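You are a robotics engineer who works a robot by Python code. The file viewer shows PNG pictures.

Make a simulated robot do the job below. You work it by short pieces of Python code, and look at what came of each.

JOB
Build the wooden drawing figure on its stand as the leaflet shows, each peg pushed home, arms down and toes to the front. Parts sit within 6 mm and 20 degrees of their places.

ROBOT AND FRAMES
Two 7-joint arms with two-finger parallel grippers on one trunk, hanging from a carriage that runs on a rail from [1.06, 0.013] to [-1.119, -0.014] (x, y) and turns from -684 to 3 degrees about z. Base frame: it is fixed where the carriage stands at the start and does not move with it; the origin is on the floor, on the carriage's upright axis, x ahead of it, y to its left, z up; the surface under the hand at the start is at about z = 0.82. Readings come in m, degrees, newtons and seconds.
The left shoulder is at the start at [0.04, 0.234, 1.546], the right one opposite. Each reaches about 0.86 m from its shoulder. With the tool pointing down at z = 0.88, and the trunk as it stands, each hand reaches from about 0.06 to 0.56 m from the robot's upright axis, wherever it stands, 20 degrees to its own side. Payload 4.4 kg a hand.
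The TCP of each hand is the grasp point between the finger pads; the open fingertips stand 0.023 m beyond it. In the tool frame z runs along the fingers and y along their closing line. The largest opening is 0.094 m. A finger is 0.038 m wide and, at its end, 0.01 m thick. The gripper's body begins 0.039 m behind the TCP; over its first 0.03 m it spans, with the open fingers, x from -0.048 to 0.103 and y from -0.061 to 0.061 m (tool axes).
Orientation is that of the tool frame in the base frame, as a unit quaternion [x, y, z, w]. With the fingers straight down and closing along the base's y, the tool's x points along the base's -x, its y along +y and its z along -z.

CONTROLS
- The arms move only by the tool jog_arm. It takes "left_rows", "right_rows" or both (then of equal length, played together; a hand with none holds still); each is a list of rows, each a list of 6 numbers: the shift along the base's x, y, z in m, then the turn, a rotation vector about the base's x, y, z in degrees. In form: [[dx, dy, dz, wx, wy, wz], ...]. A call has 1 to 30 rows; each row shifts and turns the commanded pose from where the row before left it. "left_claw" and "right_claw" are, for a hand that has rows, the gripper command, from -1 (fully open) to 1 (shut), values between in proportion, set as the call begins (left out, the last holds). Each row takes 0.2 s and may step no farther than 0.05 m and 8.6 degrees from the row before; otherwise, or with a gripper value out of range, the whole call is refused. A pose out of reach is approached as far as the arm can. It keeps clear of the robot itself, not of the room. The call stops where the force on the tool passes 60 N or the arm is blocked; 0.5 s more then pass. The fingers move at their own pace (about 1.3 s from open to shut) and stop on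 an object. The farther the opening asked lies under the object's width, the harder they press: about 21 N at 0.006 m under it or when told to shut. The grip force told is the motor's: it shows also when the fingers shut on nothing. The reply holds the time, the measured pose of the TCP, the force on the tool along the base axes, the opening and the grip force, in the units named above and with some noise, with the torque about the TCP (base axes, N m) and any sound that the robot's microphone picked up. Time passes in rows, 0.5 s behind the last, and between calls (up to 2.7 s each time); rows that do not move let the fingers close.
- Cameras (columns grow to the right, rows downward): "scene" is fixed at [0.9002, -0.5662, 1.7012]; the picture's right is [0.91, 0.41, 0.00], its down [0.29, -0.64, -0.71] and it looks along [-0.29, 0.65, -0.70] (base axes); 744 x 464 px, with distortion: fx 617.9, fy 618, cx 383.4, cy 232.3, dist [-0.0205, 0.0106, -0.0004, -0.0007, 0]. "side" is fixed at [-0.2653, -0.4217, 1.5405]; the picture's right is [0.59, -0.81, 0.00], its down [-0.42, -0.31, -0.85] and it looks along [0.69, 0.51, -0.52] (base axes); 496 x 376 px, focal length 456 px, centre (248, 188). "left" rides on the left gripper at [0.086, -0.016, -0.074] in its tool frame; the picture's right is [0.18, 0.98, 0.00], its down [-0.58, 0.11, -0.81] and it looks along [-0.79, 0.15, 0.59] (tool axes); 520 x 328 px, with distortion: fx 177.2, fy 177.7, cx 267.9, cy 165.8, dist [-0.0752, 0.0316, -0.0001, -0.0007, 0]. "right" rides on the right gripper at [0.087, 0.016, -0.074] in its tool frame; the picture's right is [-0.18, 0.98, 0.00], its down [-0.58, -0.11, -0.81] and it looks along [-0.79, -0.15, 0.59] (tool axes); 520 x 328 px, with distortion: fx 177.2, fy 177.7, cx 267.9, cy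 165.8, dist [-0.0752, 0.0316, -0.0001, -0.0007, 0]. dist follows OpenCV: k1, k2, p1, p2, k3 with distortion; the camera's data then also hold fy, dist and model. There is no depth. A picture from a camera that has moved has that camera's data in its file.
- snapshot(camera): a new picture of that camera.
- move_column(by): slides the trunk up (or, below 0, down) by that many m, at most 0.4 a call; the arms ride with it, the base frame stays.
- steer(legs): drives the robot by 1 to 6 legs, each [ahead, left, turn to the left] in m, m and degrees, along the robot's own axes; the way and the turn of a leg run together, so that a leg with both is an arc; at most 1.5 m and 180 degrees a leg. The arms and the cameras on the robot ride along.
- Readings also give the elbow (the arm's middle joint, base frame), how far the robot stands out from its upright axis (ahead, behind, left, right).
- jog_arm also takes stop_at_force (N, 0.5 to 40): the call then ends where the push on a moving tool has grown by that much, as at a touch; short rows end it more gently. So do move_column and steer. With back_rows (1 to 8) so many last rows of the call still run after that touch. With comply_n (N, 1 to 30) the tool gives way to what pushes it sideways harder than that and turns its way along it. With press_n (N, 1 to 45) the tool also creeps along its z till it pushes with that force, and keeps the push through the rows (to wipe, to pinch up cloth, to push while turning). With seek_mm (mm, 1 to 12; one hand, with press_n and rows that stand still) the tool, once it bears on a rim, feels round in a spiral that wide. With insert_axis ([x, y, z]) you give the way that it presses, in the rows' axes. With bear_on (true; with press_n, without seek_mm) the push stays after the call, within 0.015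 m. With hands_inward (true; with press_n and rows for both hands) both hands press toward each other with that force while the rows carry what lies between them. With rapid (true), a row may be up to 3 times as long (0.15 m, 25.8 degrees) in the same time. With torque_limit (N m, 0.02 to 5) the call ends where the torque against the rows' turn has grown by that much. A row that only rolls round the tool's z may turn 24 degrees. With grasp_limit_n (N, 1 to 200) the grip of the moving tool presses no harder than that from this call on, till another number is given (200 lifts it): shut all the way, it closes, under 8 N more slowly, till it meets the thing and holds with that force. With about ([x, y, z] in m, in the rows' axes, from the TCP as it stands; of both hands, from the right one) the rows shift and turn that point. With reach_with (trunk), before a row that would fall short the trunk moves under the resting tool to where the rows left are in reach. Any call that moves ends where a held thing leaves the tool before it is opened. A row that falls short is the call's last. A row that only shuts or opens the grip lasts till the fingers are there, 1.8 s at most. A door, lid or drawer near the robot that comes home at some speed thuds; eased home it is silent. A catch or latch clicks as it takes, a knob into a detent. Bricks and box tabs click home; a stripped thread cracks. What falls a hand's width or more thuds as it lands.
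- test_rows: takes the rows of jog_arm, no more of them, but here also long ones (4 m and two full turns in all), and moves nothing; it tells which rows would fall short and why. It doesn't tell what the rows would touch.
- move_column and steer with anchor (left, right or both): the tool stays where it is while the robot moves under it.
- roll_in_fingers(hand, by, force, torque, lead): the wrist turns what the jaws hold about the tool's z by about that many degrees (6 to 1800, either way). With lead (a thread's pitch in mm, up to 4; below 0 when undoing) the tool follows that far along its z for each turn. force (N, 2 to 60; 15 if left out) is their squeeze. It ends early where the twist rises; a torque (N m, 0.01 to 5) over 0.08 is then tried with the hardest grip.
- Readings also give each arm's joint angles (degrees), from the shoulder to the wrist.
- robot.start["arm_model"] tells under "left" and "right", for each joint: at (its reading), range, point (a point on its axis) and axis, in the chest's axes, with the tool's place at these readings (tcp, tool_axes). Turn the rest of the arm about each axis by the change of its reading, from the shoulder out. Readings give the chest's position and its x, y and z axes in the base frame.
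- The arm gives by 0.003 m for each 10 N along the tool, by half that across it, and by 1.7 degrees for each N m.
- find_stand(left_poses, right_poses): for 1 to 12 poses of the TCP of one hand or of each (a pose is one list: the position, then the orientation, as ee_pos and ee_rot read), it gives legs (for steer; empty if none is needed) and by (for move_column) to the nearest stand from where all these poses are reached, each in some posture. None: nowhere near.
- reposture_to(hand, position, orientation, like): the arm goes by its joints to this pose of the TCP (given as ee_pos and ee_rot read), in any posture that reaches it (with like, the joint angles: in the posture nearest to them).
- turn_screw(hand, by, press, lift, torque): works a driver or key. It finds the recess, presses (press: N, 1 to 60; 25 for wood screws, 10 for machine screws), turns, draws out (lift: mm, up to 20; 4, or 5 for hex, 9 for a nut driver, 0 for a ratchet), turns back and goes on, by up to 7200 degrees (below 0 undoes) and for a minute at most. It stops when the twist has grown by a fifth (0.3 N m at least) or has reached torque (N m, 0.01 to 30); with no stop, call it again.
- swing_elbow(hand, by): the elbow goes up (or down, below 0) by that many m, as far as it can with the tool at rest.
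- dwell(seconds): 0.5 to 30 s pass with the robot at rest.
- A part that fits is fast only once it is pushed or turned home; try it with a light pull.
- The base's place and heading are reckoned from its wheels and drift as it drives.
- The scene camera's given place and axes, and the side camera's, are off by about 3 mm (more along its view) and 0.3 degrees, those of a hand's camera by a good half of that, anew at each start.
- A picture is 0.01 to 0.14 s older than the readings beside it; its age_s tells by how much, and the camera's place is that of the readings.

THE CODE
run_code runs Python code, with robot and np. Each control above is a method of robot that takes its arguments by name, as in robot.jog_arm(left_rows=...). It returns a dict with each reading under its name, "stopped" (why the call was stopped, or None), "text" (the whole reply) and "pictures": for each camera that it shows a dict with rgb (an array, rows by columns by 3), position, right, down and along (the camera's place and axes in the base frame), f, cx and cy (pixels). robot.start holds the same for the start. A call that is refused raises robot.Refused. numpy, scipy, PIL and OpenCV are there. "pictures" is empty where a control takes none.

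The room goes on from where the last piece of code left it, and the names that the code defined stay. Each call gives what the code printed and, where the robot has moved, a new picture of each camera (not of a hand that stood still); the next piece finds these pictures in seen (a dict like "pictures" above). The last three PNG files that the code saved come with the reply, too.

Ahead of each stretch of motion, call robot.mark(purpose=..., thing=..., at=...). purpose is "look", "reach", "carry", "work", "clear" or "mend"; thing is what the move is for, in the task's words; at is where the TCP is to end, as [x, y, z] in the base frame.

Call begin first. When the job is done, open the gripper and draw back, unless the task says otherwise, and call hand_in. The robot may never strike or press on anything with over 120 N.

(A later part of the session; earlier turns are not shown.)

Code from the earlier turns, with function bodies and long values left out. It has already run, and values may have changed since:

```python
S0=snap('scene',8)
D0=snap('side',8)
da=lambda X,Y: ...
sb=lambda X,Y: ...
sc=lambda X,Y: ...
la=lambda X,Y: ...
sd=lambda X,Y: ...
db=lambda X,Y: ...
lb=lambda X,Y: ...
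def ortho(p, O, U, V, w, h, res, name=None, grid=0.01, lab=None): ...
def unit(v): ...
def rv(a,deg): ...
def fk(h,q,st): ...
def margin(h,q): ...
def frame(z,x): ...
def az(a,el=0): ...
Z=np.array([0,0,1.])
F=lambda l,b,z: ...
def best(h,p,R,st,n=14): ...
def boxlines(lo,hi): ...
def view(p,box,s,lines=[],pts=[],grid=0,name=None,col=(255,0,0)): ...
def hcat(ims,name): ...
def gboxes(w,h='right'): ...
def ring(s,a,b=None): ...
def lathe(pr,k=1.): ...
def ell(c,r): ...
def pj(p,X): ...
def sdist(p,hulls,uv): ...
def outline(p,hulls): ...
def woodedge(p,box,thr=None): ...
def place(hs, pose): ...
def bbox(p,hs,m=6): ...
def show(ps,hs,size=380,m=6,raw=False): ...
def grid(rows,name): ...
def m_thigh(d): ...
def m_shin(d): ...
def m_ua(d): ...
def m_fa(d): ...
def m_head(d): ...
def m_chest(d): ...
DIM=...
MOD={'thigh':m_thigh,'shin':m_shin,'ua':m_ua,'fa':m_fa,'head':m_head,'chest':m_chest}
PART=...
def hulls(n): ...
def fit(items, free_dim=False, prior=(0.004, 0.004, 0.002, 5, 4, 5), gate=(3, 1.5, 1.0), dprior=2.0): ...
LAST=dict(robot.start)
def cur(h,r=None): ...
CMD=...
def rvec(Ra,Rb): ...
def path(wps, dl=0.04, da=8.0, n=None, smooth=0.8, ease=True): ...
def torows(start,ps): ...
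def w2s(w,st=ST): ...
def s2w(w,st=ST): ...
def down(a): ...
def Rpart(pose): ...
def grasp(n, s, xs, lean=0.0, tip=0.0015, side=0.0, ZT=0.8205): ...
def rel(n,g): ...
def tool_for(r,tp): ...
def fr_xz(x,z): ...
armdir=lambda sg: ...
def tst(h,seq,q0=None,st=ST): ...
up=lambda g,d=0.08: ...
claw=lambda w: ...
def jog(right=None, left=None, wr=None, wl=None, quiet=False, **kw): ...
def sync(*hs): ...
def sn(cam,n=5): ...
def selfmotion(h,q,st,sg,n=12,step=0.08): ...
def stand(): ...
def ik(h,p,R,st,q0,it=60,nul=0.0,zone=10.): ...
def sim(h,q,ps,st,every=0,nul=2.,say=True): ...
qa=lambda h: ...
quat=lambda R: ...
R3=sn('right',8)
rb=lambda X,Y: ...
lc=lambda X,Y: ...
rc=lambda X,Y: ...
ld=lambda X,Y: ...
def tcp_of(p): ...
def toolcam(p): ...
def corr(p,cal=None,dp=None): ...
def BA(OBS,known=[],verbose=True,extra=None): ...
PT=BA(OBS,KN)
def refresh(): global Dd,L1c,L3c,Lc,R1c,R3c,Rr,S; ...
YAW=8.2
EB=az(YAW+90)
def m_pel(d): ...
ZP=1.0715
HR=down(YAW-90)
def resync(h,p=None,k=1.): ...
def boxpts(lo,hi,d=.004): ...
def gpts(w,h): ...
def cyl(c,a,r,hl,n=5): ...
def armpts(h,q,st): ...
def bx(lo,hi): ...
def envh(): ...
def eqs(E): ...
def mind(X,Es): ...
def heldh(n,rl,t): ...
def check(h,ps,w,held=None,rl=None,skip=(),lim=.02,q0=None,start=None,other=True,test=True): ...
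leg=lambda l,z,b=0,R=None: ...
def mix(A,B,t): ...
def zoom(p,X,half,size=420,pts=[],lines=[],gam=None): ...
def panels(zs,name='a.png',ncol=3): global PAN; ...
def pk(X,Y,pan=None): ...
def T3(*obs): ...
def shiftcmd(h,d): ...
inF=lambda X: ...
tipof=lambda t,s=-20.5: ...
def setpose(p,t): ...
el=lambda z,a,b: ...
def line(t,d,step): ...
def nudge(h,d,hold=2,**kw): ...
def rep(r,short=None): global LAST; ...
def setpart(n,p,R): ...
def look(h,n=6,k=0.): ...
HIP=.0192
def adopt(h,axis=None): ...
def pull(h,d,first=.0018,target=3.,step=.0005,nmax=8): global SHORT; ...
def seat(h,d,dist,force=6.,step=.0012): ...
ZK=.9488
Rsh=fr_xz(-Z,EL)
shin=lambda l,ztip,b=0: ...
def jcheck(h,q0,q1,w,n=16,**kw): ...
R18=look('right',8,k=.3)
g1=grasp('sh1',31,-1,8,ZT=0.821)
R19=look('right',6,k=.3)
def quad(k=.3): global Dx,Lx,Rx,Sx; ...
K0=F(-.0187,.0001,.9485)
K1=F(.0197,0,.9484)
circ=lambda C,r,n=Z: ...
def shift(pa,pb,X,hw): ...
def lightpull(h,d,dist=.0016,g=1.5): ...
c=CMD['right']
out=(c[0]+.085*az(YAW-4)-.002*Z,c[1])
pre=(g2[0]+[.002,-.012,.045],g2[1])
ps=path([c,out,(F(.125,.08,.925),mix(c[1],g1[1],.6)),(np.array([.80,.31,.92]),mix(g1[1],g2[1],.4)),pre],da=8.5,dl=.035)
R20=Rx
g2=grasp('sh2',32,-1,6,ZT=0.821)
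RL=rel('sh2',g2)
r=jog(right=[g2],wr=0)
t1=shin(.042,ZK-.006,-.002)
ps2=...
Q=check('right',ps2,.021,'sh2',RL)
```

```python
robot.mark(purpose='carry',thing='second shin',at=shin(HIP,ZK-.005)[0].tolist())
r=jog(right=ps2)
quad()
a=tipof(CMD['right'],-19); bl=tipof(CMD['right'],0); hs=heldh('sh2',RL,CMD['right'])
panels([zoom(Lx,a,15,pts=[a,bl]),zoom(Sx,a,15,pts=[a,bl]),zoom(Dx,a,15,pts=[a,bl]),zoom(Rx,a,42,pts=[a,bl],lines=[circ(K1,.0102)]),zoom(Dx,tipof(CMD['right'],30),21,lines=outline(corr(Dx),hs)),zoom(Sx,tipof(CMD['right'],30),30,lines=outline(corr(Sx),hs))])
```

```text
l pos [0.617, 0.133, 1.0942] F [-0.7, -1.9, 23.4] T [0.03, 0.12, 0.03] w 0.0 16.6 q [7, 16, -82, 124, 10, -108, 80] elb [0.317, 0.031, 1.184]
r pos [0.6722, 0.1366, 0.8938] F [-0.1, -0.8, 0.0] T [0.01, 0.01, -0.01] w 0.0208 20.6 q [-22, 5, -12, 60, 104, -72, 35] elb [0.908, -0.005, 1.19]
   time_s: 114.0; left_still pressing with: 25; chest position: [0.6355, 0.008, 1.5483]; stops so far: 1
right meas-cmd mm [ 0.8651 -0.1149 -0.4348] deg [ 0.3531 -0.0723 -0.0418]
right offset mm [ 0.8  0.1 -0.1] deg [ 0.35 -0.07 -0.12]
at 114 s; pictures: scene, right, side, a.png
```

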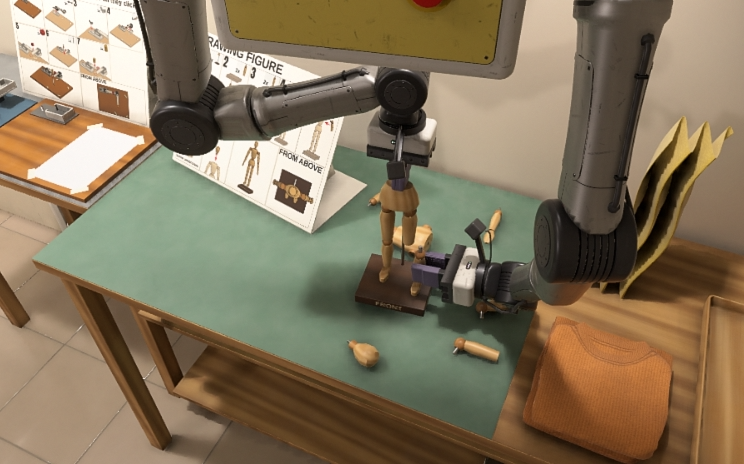

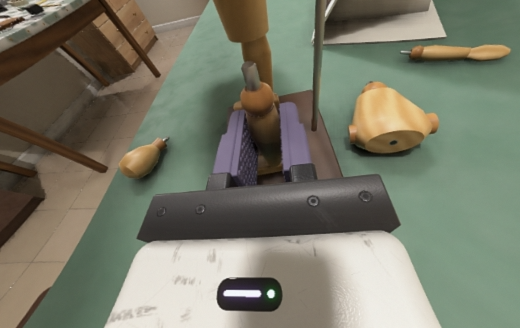

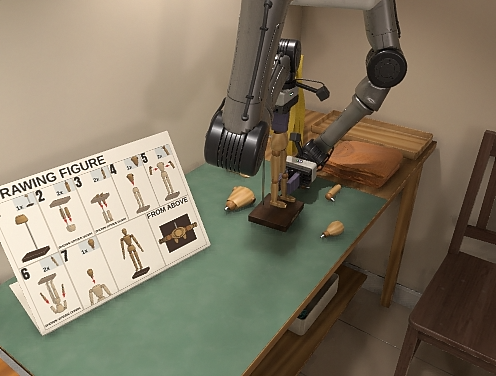

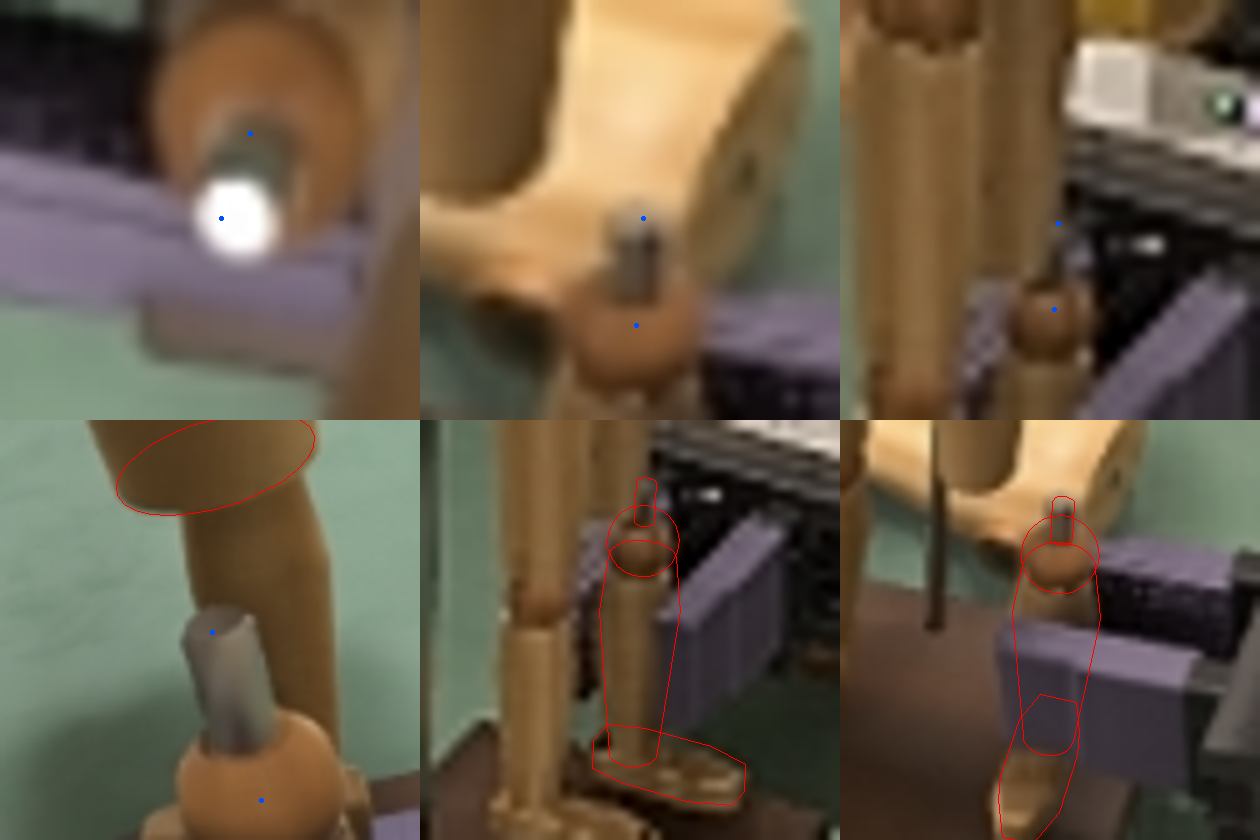

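```python
X,e=T3(pk(238,218),pk(640,216),pk(215,624)); print(inF(X),e,inF(a))
c=CMD['right']; t=(c[0]+K1-.004*Z-X,c[1])
r=jog(right=path([c,t],dl=.015)); _=look('right')
robot.mark(purpose='work',thing='second shin, peg into the knee',at=(CMD['right'][0]+.015*Z).tolist())
r=seat('right',Z,.019)
if 'snap' in r['text'] and 'pop' not in r['text']:
    robot.mark(purpose='work',thing='second shin, light pull',at=(CMD['right'][0]-.002*Z).tolist())
    print(lightpull('right',-Z))
quad(0)
panels([zoom(p,F(0,0,.94),hw,size=600) for p,hw in((Sx,45),(Dx,35))],ncol=2)
```

```text
[ 41.2631  -1.9653 943.7762] [np.float64(0.5), np.float64(0.5), np.float64(0.3)] [ 42.2151  -2.0778 943.7688]
l pos [0.617, 0.133, 1.0942] F [-1.5, -1.0, 24.1] T [0.03, 0.13, -0.06] w 0.0 16.4 q [7, 16, -82, 124, 10, -108, 80] elb [0.317, 0.031, 1.184]
r pos [0.6487, 0.137, 0.8948] F [-0.2, -0.6, -0.3] T [-0.01, 0.0, -0.03] w 0.0208 20.7 q [-22, 4, -14, 60, 103, -70, 36] elb [0.896, -0.002, 1.185]
   time_s: 114.8; left_still pressing with: 25; chest position: [0.6355, 0.008, 1.5482]; stops so far: 1
right meas-cmd mm [-1.2544  1.3804 -0.0342] deg [ 0.2552 -0.2135 -0.0068]
right offset mm [-1.3  1.3  0.5] deg [ 0.25 -0.16 -0.02]
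l pos [0.617, 0.1331, 1.0942] F [0.0, -0.9, 23.0] T [-0.01, 0.12, 0.01] w 0.0 17.0 q [7, 16, -82, 124, 10, -108, 80] elb [0.317, 0.031, 1.184]
r pos [0.6509, 0.135, 0.9095] F [0.2, 1.6, -0.5] T [0.06, -0.05, 0.02] w 0.0208 21.1 q [-24, 4, -14, 65, 103, -70, 39] elb [0.902, -0.018, 1.198]
   time_s: 118.4; left_still pressing with: 25; chest position: [0.6355, 0.0082, 1.5483]; heard: snap; stops so far: 1; stopped in row 16 (right hand): the force on the tool changed by as much as was asked; the commanded pose now lies on the row's line, as far along as the tool got
right meas-cmd mm [ 0.9456 -0.6196 -4.3342] deg [ 0.0844  0.2664 -0.1757]
  went 15.2 mm
l pos [0.617, 0.1331, 1.0942] F [-0.74, -2.0, 23.78] T [0.04, 0.11, 0.01] w 0.0 16.1 q [7, 16, -82, 124, 10, -108, 80] elb [0.317, 0.031, 1.184]
r pos [0.651, 0.135, 0.9095] F [-0.65, 2.27, -0.47] T [-0.04, -0.03, 0.0] w 0.0216 2.5 q [-24, 4, -14, 65, 103, -70, 39] elb [0.904, -0.018, 1.198]
   time_s: 119.2; left_still pressing with: 25; chest position: [0.6355, 0.0082, 1.5483]; stops so far: 1
right meas-cmd mm [ 1.0456 -0.6196 -0.527 ] deg [ 0.0759  0.266  -0.0139]
l pos [0.617, 0.1331, 1.0942] F [-0.77, -2.01, 24.04] T [0.03, 0.15, 0.03] w 0.0 16.1 q [7, 16, -82, 124, 10, -108, 80] elb [0.317, 0.031, 1.184]
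r pos [0.6509, 0.135, 0.9092] F [-0.02, 1.91, 2.64] T [-0.07, 0.06, -0.01] w 0.0216 2.8 q [-24, 4, -14, 64, 103, -70, 39] elb [0.902, -0.02, 1.192]
   time_s: 120.1; left_still pressing with: 25; chest position: [0.6355, 0.0082, 1.5483]; stops so far: 1
right meas-cmd mm [ 0.9456 -0.6196  0.773 ] deg [ 0.1578  0.354  -0.0932]
True
right offset mm [0.4 0.2 0.4] deg [ 0.2   0.33 -0.14]
at 120 s; pictures: scene, right, side, a.png
```

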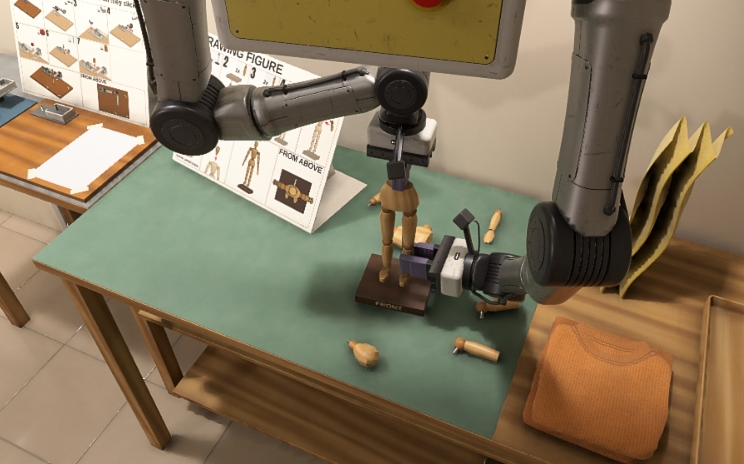

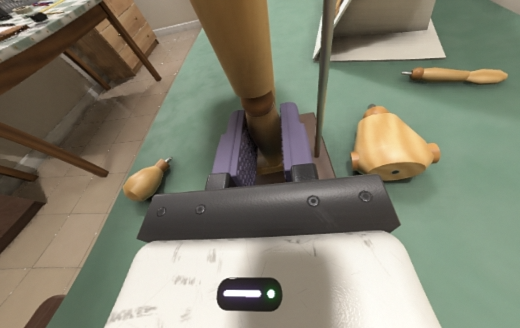

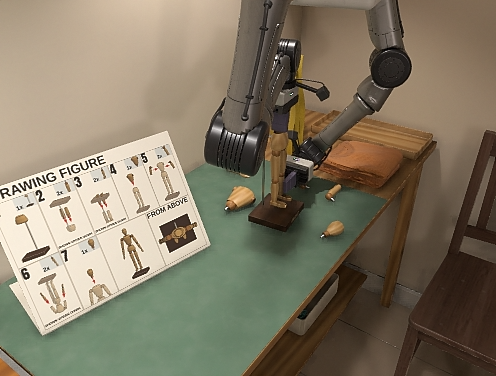

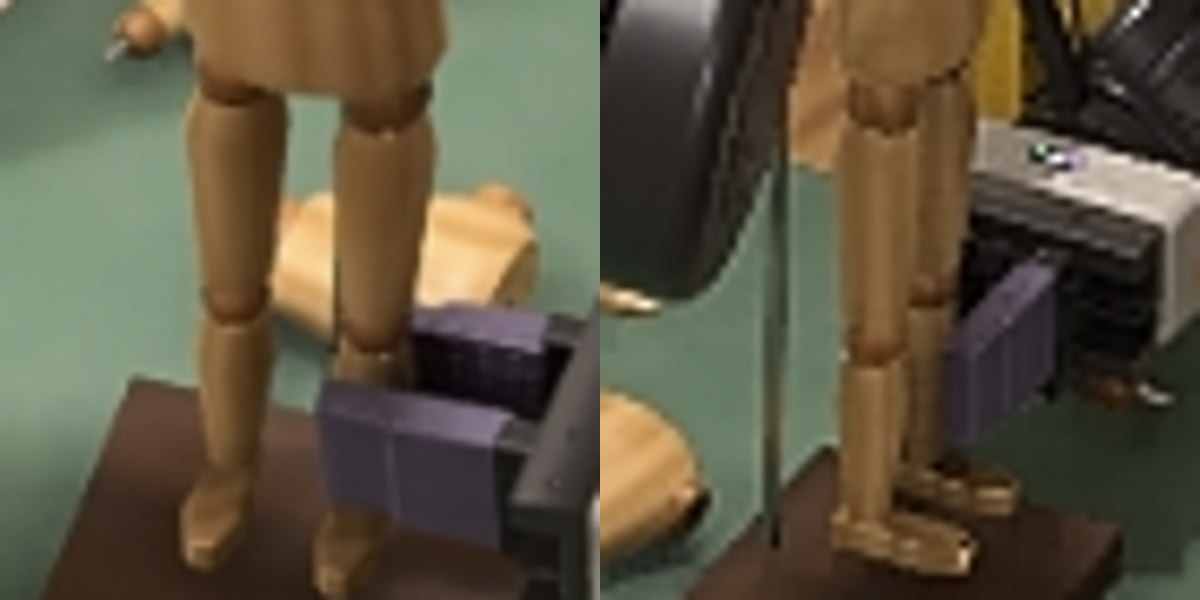

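```python
setpart('sh2',K1-.0085*Z,Rsh); R21=Rx
def mp(n,v): p=PART[n][1]; return p[:3]+Rpart(p)@np.array(v)*1e-3
cp=[mp('chest',v) for v in([-23,0,0],[0,0,0],[75.7,0,0],[58,38,0],[58,-38,0])]
Cc=mp('chest',[35,0,0])
panels([zoom(R18,Cc,90,size=540,pts=cp),zoom(R19,cp[3],45,size=540,pts=cp),zoom(R20,cp[2],36,size=540,pts=cp),zoom(R21,Cc+[.015,0,0],60,size=540,pts=cp),zoom(S0,Cc,30,size=540,pts=cp),zoom(R3,Cc,27,size=540,pts=cp)])
```

```text
at 120 s; pictures: a.png
```

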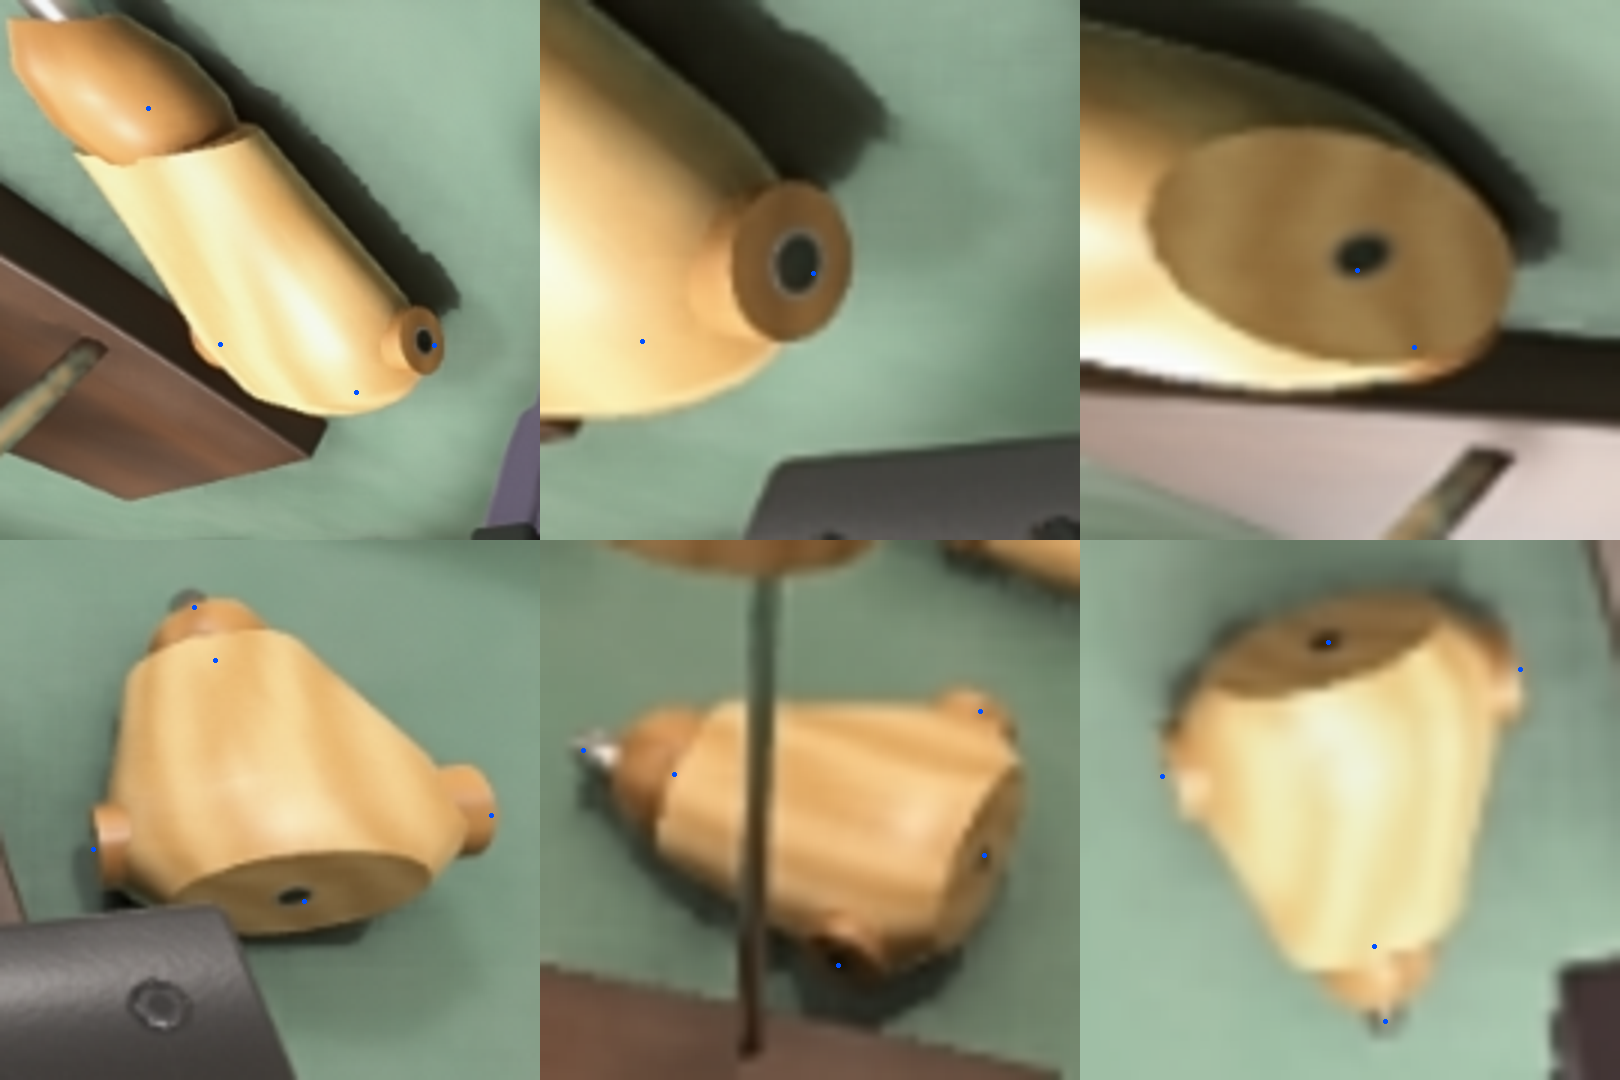

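```python
NK,e=T3(pk(1362,255),pk(293,896),pk(986,856),pk(1325,641)); print('neck',NK,e)
BB,e=T3(pk(424,341),pk(797,262),pk(477,808),pk(1178,772),pk(980,712)); print('back boss',BB,e)
FB,e=T3(pk(838,953),pk(100,846),da(387,508),pk(1510,670)); print('front boss',FB,e)
PG=PT['chp']; ax=unit(NK-PG); print(np.linalg.norm(NK-PG),np.degrees(np.arctan2(ax[1],ax[0])),np.degrees(np.arcsin(ax[2])))
v=BB-FB; print(np.linalg.norm(v),np.degrees(np.arctan2(v[1],v[0])),np.degrees(np.arcsin(unit(v)[2])),'s from neck',((BB+FB)/2-NK)@ax,np.cross((BB+FB)/2-NK,ax))
def m_chest(d): return [ell([0,0,0],d[0]),lathe([(8,d[1]),(35,d[2]),(62,d[3]),(d[5],d[4])],d[6]/10),lathe([(-d[7],7.5),(d[7],7.5)])[:,[1,0,2]]+[d[8],0,0],lathe([(-23,3.6),(-8,3.6)])]
MOD['chest']=m_chest; DIM['chest']=np.array([14,20,28,33,24.5,76,6.2,36,61.5])
ims=[]
for roll in(0,8):
    PART['chest'][1]=np.r_[NK-.076*ax,np.degrees(np.arctan2(ax[1],ax[0])),np.degrees(np.arcsin(ax[2])),roll]
    hs=hulls('chest'); ls=[hs[1][-28:],hs[1][:28],hs[2][:28],hs[2][28:]]
    ims+=[zoom(R20,cp[2],36,size=400,lines=ls),zoom(R21,Cc+[.015,0,0],60,size=400,lines=ls),zoom(R18,Cc,90,size=400,lines=ls),zoom(D0,Cc,20,size=400,lines=ls)]
panels(ims,ncol=4)
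```

```text
neck [0.6348 0.244  0.8418] [np.float64(0.5), np.float64(1.8), np.float64(1.3), np.float64(0.5)]
back boss [0.6186 0.2802 0.8467] [np.float64(0.9), np.float64(0.8), np.float64(1.0), np.float64(1.4), np.float64(1.8)]
front boss [0.6174 0.2084 0.8387] [np.float64(1.4), np.float64(0.6), np.float64(0.8), np.float64(1.4)]
0.0987886094999237 -2.8528012730552827 4.823043582392523
0.07219827814648677 89.03001909088724 6.315984501540933 s from neck -0.01668335076485171 [0.0001 0.0023 0.0005]
at 120 s; pictures: a.png
```

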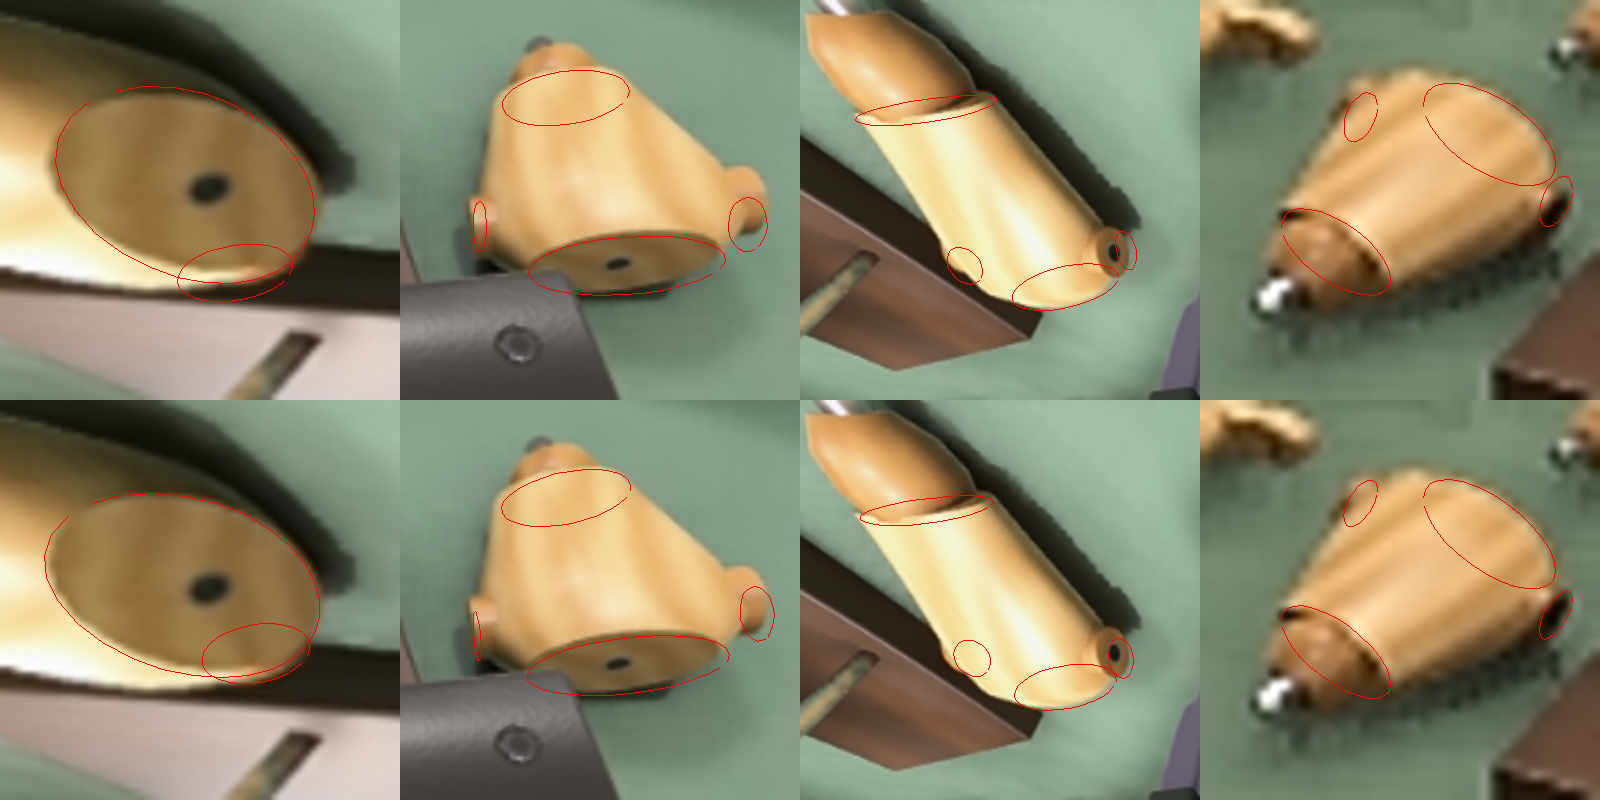

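```python
DIM['chest']=np.array([14,19.5,27,32,23.5,76,6.0,36,59.5])
ax=az(-2.3,6); BC=(BB+FB)/2-[0,0,.001]; PART['chest'][1]=np.r_[BC-.0595*ax,-2.3,6,6.5]
def chest_grasp(lean,xs=1,side=3.):
    Rp=Rpart(np.r_[PART['chest'][1][:5],side]); a=Rp[:,0]; u=Rp[:,2]; z=-u*np.cos(np.radians(lean))-a*np.sin(np.radians(lean)); R=frame(z,xs*a)
    return BC-R@[xs*.004,0,.0115]+[0,.0008,0],R
gC=chest_grasp(32); RLC=rel('chest',gC); print(gC[0],RLC)
M=gC[1].T@Rpart(np.r_[PART['chest'][1][:5],3.]); RLC=(RLC[0]*[1,0,1],M)
c=CMD['right']; out=(c[0]+.04*az(YAW-4),c[1])
preC=(gC[0]+[.012,.004,.04],gC[1])
ps=path([c,out,(F(.105,.06,.925),mix(c[1],down(-110),.7)),(np.array([.68,.26,.91]),frame([-.25,0,-1],az(-35))),preC],da=8.5,dl=.035)
Q=check('right',ps[:3],.037); Q=check('right',ps[3:],.082,q0=Q[-1],start=ps[2]); print(np.round(Q[::2]))
Q=check('right',path([preC,up(gC,.02),gC],dl=.01),.081,q0=Q[-1],start=preC); qC=Q[-1]
HOLE=np.array([.6164,.1321,ZP])
Lwait=(F(-.11,0,1.19),HR)
for sg in(1,-1):
    Rch=fr_xz(Z,sg*EB); t=tool_for(RLC,(HOLE+Z*(.023+.008),Rch)); print('side',sg,t[0],t[1][:,2])
    p2=path([gC,up(gC,.03),(np.array([.67,.27,.96]),mix(gC[1],t[1],.1)),(np.array([.66,.235,1.12]),mix(gC[1],t[1],.55)),(t[0]+.012*Z+.03*EB,mix(gC[1],t[1],.92)),t],da=8.5)
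    Q=check('right',p2,.071,'chest',RLC,q0=qC,start=gC,other=Lwait); print(np.round(Q[::3]))
```

```text
[0.6194 0.2444 0.8538] (array([-0.0465,  0.0008,  0.043 ]), array([[ 0.848 , -0.0324, -0.5289],
       [-0.    , -0.9981,  0.061 ],
       [-0.5299, -0.0518, -0.8465]]))
right n 3 end [-25.  11. -15.  73.  96. -67.  43.] elbow [ 0.944  -0.0145  1.2007] min margin 29 err 0.0
  clear: finger-sh2 7.6@0, arm-sweater 13.3@1, arm-ua1 33.5@0, arm-table 36.0@0
   every row is in reach
right n 23 end [  9.  27. -76.  87.  17. -39.  -7.] elbow [0.9794 0.1895 1.2055] min margin 36 err 0.0
  clear: body-pel 8.6@7, body-thA 13.3@7, finger-rod 17.4@22, finger-chest 19.2@22, arm-otherhand 31.8@22, arm-sweater 35.2@0, arm-bag 36.4@21, arm-rod 41.5@22, arm-pel 41.6@22, arm-thA 46.1@22
[[-25.  13. -17.  78.  89. -63.  47.]
 [-24.  18. -23.  87.  73. -59.  56.]
 [-21.  20. -27.  94.  54. -60.  66.]
 [-19.  21. -32.  98.  37. -64.  72.]
 [-15.  23. -37.  98.  33. -65.  64.]
 [-11.  24. -43.  97.  30. -64.  53.]
 [ -7.  26. -49.  96.  28. -63.  43.]
 [ -3.  27. -54.  95.  25. -61.  32.]
 [  1.  28. -60.  94.  23. -58.  22.]
 [  4.  28. -65.  93.  20. -53.  11.]
 [  7.  27. -71.  90.  18. -45.   1.]
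 [  9.  27. -76.  87.  17. -39.  -7.]]
right n 6 end [  9.  21. -77.  76.  17. -32.  -8.] elbow [0.9477 0.1848 1.1944] min margin 44 err 0.0
  clear: finger-base 1.0@5, finger-table 1.2@5, finger-chest 2.1@3, finger-rod 12.3@4, body-rod 17.1@4, arm-otherhand 28.1@2, arm-rod 28.5@5, arm-bag 28.6@2, arm-pel 35.0@3, arm-thA 36.5@3, arm-sh2 46.2@5
side 1 [0.6147 0.1438 1.1647] [ 0.121  -0.8394 -0.5299]
right n 16 end [  20.   19.  -70.  114.   86. -106.   95.] elbow [0.9181 0.2498 1.2103] min margin 1 err 0.0
  clear: part-pel 8.4@15, finger-base 9.2@0, part-table 10.6@0, finger-table 11.3@0, body-otherhand 16.0@15, part-rod 16.3@12, body-rod 17.5@0, finger-rod 17.5@0, finger-otherhand 19.8@14, arm-bag 28.2@0, arm-rod 29.6@0, arm-pel 35.3@0, arm-thA 37.5@0
[[   9.   23.  -76.   82.   17.  -36.   -7.]
 [  11.   34.  -72.  105.   26.  -60.    1.]
 [  13.   30.  -66.  116.   37.  -90.   20.]
 [  16.   24.  -61.  120.   54. -112.   45.]
 [  22.   20.  -67.  116.   75. -112.   76.]
 [  20.   19.  -70.  114.   86. -106.   95.]]
side -1 [0.6181 0.1204 1.1647] [-0.121   0.8394 -0.5299]
right n 17 end [  -2.   17. -100.  124.  -66. -109.  -99.] elbow [0.9364 0.098  1.1813] min margin 0 err 0.0056
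  clear: body-otherhand 2.9@15, part-rod 5.6@12, part-pel 8.4@16, finger-base 9.2@0, part-table 10.6@0, finger-table 11.2@0, finger-otherhand 12.0@14, arm-otherhand 16.7@14, body-rod 17.4@0, finger-rod 17.4@0, arm-bag 28.2@0, arm-rod 29.5@0, arm-pel 35.0@0, arm-thA 37.2@0
[[   9.   23.  -76.   82.   16.  -36.   -7.]
 [  13.   35.  -78.  106.   12.  -56.  -11.]
 [  18.   34.  -85.  121.    1.  -81.  -21.]
 [  23.   29.  -96.  131.   -9. -105.  -35.]
 [  11.   20.  -95.  131.  -37. -115.  -69.]
 [   1.   16.  -99.  126.  -62. -112.  -97.]]
at 120 s; pictures: scene, side
```

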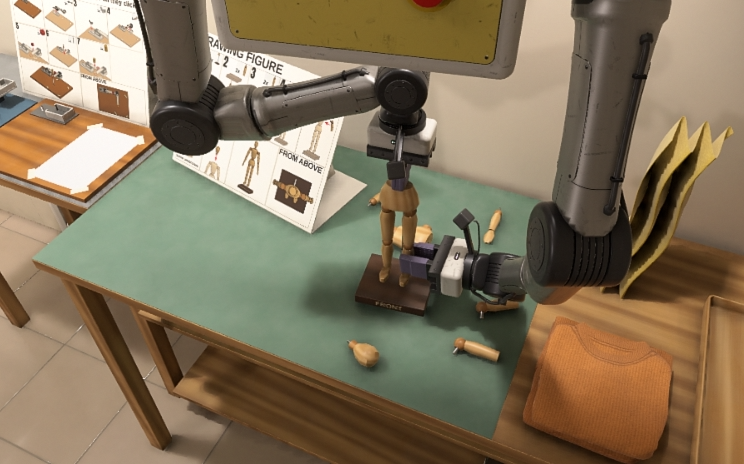

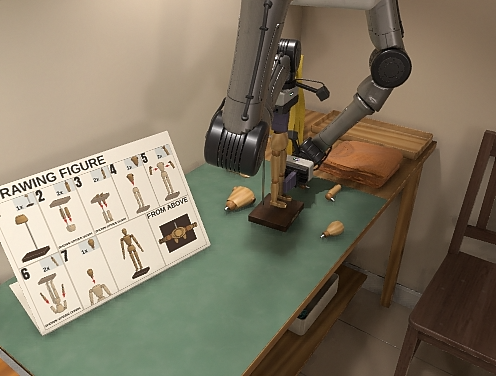

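```python
DZ=0.
def stand(): c=LAST['chest position']; a=LAST['chest axes'][0]; return (c[0],np.degrees(np.arctan2(a[1],a[0])),c[2]+DZ)
ps=path([c,out,(F(.125,.065,.92),mix(c[1],down(-150),.55)),(np.array([.72,.27,.915]),down(-80)),(np.array([.665,.26,.905]),frame([-.35,0,-1],az(-20))),preC],da=8.5,dl=.035)
Q=check('right',ps[:3],.037); Q=check('right',ps[3:],.082,q0=Q[-1],start=ps[2])
Q=check('right',path([preC,up(gC,.02),gC],dl=.01),.081,q0=Q[-1],start=preC); qC=Q[-1]
DZ=.055; Lwait=(F(-.135,0,1.19),HR)
for sg in(1,-1):
    Rch=fr_xz(Z,sg*EB); t=tool_for(RLC,(HOLE+Z*(.023+.008),Rch)); print('side',sg,t[0],t[1][:,2])
    s0=up(gC,DZ)
    p2=path([s0,(np.array([.655,.27,.97]),mix(gC[1],t[1],.2)),(np.array([.655,.235,1.12]),mix(gC[1],t[1],.6)),(t[0]+.012*Z+.03*EB,mix(gC[1],t[1],.95)),t],da=8.5)
    Q=check('right',p2,.071,'chest',RLC,q0=qC,start=s0,other=Lwait); print(np.round(Q[::3]))
l0=(F(0,0,1.105+DZ),HR)
Q=check('left',path([l0,Lwait,(F(0,0,1.19),HR)],smooth=0),0,start=l0,other=False); print(np.round(Q[::2]))
_=selfmotion('left',Q[-1],stand(),1,8,.15)
DZ=0.
```

```text
right n 3 end [-26.  11. -14.  75.  96. -64.  47.] elbow [ 0.9482 -0.0202  1.2037] min margin 29 err 0.0
  clear: finger-sh2 7.6@0, arm-sweater 12.5@1, arm-ua1 33.5@0, arm-table 36.0@0
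   every row is in reach
right n 25 end [ 12.  27. -80.  87.  16. -38.  -2.] elbow [0.979  0.2057 1.2101] min margin 37 err 0.0
  clear: finger-rod 17.4@24, finger-chest 19.2@24, arm-otherhand 34.6@24, arm-bag 34.8@22, arm-pel 39.7@24, arm-sweater 41.8@0, arm-thA 44.5@24, arm-rod 44.6@24
right n 6 end [ 12.  22. -81.  76.  16. -32.  -3.] elbow [0.9472 0.1991 1.1982] min margin 45 err 0.0
  clear: finger-base 1.0@5, finger-table 1.2@5, finger-chest 2.1@3, finger-rod 12.3@4, body-rod 17.1@4, arm-bag 30.2@5, arm-rod 31.3@5, arm-otherhand 31.5@2, arm-pel 32.7@2, arm-thA 33.6@4, arm-sh2 44.6@5
side 1 [0.6147 0.1438 1.1647] [ 0.121  -0.8394 -0.5299]
right n 15 end [  15.   18.  -68.  106.   79. -106.   85.] elbow [0.9169 0.2222 1.254 ] min margin 4 err 0.0
  clear: part-pel 8.4@14, part-rod 14.8@12, arm-rod 31.7@0, arm-pel 40.8@0, arm-thA 49.1@0
[[  13.   23.  -81.   80.   18.  -36.   -2.]
 [  16.   28.  -76.   95.   32.  -64.    9.]
 [  17.   27.  -70.  106.   43.  -90.   28.]
 [  17.   22.  -65.  109.   58. -108.   50.]
 [  18.   18.  -66.  106.   75. -110.   76.]]
side -1 [0.6181 0.1204 1.1647] [-0.121   0.8394 -0.5299]
right n 16 end [   6.   16. -108.  115.  -57. -112.  -85.] elbow [0.9222 0.145  1.2364] min margin 0 err 0.0022
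  clear: part-rod 6.4@11, part-pel 8.4@15, body-rod 18.9@0, finger-rod 19.2@0, arm-rod 33.8@0, arm-pel 34.8@0, arm-otherhand 37.4@13, arm-thA 43.5@0
[[  13.   23.  -82.   80.   14.  -35.   -4.]
 [  18.   30.  -87.   97.    5.  -57.  -11.]
 [  22.   30.  -95.  112.   -5.  -82.  -22.]
 [  26.   25. -105.  121.  -14. -104.  -36.]
 [  19.   18. -108.  120.  -35. -115.  -63.]
 [   6.   16. -108.  115.  -57. -112.  -85.]]
left n 8 end [  12.   15.  -84.  129.   15. -115.   86.] elbow [0.3161 0.0608 1.2422] min margin 0 err 0.0
  clear: 
[[   8.   19.  -81.  128.   11. -110.   81.]
 [   8.   32.  -79.  138.   15. -108.   80.]
 [   9.   32.  -79.  140.   16. -109.   81.]
 [  11.   18.  -83.  132.   15. -114.   85.]]
   [  17.   15.  -88.  129.   19. -114.   91.] [0.309  0.085  1.2492] 0.0
   [  21.   15.  -92.  129.   22. -112.   96.] [0.3036 0.1095 1.2577] 0.0
   [  17.   15.  -88.  129.   19. -114.   91.] [0.309  0.085  1.2492] 0.0
   [  21.   15.  -92.  129.   22. -112.   96.] [0.3036 0.1095 1.2577] 0.0
   [  17.   15.  -88.  129.   19. -114.   91.] [0.309  0.085  1.2492] 0.0
   [  21.   15.  -92.  129.   22. -112.   96.] [0.3036 0.1095 1.2577] 0.0
   [  17.   15.  -88.  129.   19. -114.   91.] [0.309  0.085  1.2492] 0.0
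   [  21.   15.  -92.  129.   22. -112.   96.] [0.3036 0.1095 1.2577] 0.0
at 120 s; pictures: scene, side
```

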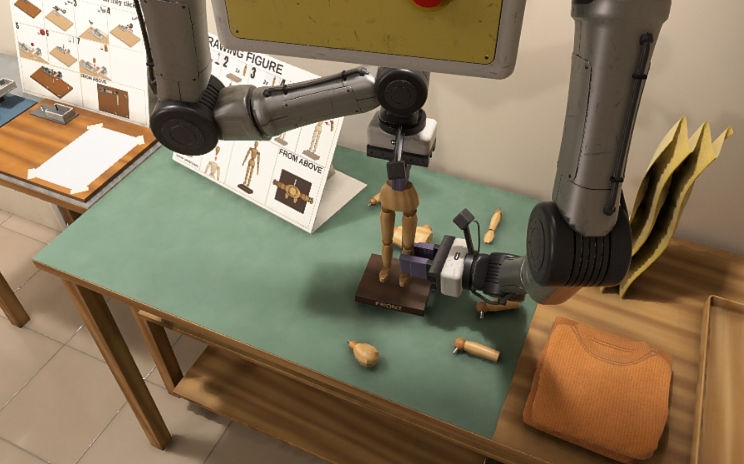

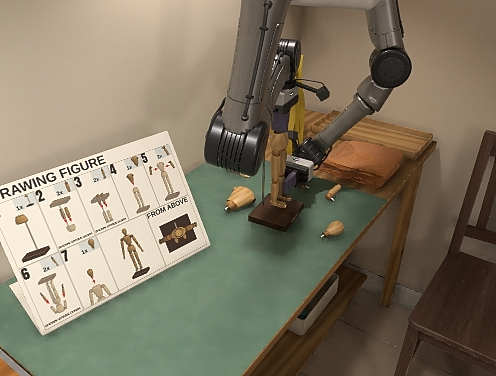

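```python
robot.mark(purpose='clear',thing='second shin',at=out[0].tolist())
r=jog(right=[c],wr=.037); assert LAST['right_grip_width']>.034
r=jog(right=ps[:2],grasp_limit_n=200)
robot.mark(purpose='reach',thing='chest',at=gC[0].tolist())
r=jog(right=ps[2:],wr=.081)
quad(); R22=Rx
hs=hulls('chest'); fl=[l@gC[1].T+gC[0] for b in(([-.019,.0405,0],[.019,.051,.023]),([-.019,-.051,0],[.019,-.0405,.023])) for l in boxlines(*b)]
bl_=[np.array([F(-.064,.0545,.8385),F(0,.0545,.8385),F(.064,.0545,.8385),F(.064,0,.8385)])]
panels([zoom(Rx,BC,70,size=640),zoom(Rx,BC,70,size=640,lines=[hs[1][-28:],hs[2][:28],hs[2][28:]]+fl+bl_)],ncol=2)
```

```text
l pos [0.617, 0.1331, 1.0942] F [-1.07, -1.78, 24.2] T [0.03, 0.05, 0.01] w 0.0 16.2 q [7, 16, -82, 124, 10, -108, 80] elb [0.317, 0.031, 1.184]
r pos [0.6504, 0.1339, 0.9082] F [0.01, 1.08, 1.63] T [-0.01, 0.01, 0.02] w 0.0368 0.1 q [-24, 4, -14, 64, 103, -70, 39] elb [0.902, -0.02, 1.192]
   time_s: 120.9; left_still pressing with: 25; chest position: [0.6355, 0.008, 1.5482]; stops so far: 1
right meas-cmd mm [ 0.4456 -1.7196 -0.227 ] deg [-0.307   0.0135 -0.2813]
l pos [0.617, 0.1331, 1.0942] F [0.6, -1.6, 24.1] T [0.04, 0.11, 0.03] w 0.0 16.3 q [7, 16, -82, 124, 10, -108, 80] elb [0.317, 0.031, 1.184]
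r pos [0.6909, 0.1441, 0.9093] F [0.0, -0.2, -0.7] T [0.0, -0.01, -0.01] w 0.0368 0.0 q [-25, 8, -12, 69, 102, -69, 41] elb [0.93, -0.018, 1.2]
   time_s: 121.8; left_still pressing with: 25; chest position: [0.6355, 0.008, 1.5482]; stops so far: 1
right meas-cmd mm [ 0.887  -0.0037 -0.0136] deg [ 0.2759 -0.0985 -0.1838]
l pos [0.617, 0.1331, 1.0942] F [-0.8, -1.9, 23.9] T [0.06, 0.08, 0.08] w 0.0 16.2 q [7, 16, -82, 124, 10, -108, 80] elb [0.317, 0.031, 1.184]
r pos [0.6317, 0.2481, 0.8931] F [-0.3, 0.9, -0.7] T [-0.03, -0.01, -0.03] w 0.081 0.1 q [12, 27, -80, 87, 16, -38, -3] elb [0.977, 0.205, 1.207]
   time_s: 127.5; left_still pressing with: 25; chest position: [0.6355, 0.008, 1.5485]; stops so far: 1
right meas-cmd mm [ 0.2588 -0.3288 -0.6837] deg [-0.0054 -0.2633  0.1136]
right offset mm [-0.   0.3 -0.1] deg [ 0.04 -0.19  0.17]
at 127 s; pictures: scene, right, side, a.png
```

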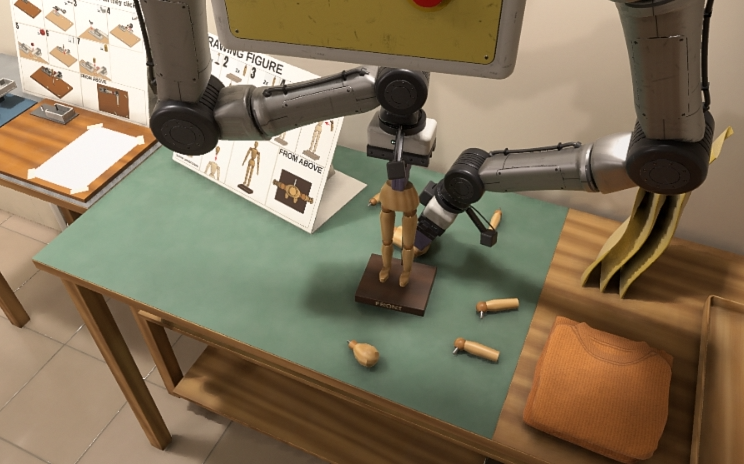

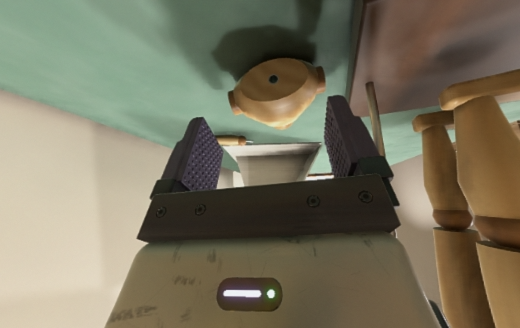

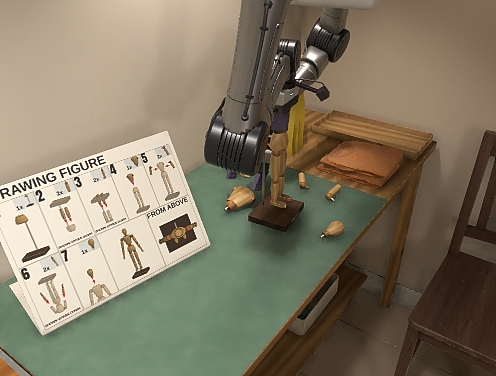

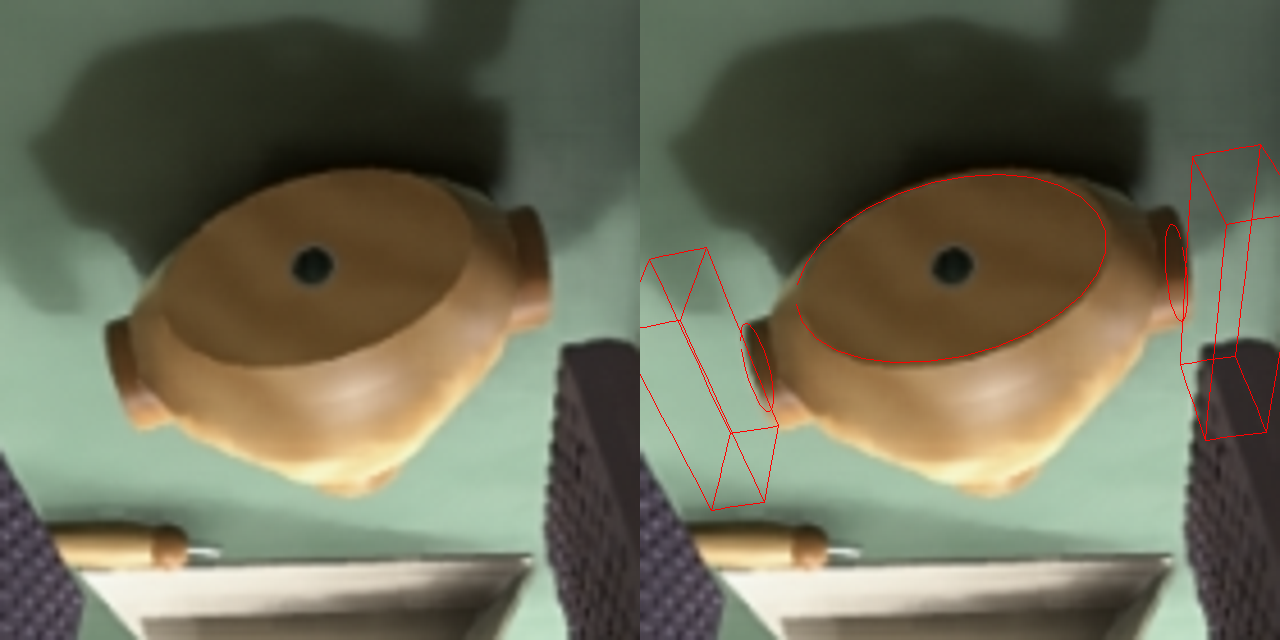

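```python
DIM['chest'][7]=36.5; BC=BC+[0,-.0005,-.0003]; PART['chest'][1]=np.r_[BC-.0595*ax,-2.3,6,7.3]
def chest_grasp(lean,xs=1,side=3.,yaw=0):
    Rp=rv(Z,yaw)@Rpart(np.r_[PART['chest'][1][:5],side]); a=Rp[:,0]; u=Rp[:,2]; z=-u*np.cos(np.radians(lean))-a*np.sin(np.radians(lean)); R=frame(z,xs*a)
    return BC-R@[xs*.005,0,.0125],R
gC=chest_grasp(32,side=6,yaw=1.)
pd=path([CMD['right'],(gC[0]-.02*gC[1][:,2]+.005*Z,gC[1]),gC],dl=.008)
Q=check('right',pd,.081)
fl=[l@gC[1].T+gC[0] for b in(([-.019,.0405,0],[.019,.051,.023]),) for l in boxlines(*b)]
panels([zoom(Rx,F(.01,.06,.835),50,size=640),zoom(Rx,F(.01,.06,.835),50,size=640,lines=fl+bl_+[bl_[0]-.017*Z])],ncol=2)
```

```text
right n 7 end [ 10.  22. -79.  77.  11. -32.  -3.] elbow [0.9485 0.1888 1.1959] min margin 45 err 0.0
  clear: finger-base -0.8@6, finger-table -0.4@6, finger-chest 3.4@3, finger-rod 8.8@4, body-rod 12.7@6, arm-thA 25.3@6, arm-bag 26.1@5, arm-pel 26.2@3, arm-rod 30.9@6, arm-otherhand 32.3@1, arm-sh2 37.3@6, arm-thB 49.6@6
   every row is in reach
at 127 s; pictures: scene, side, a.png
```

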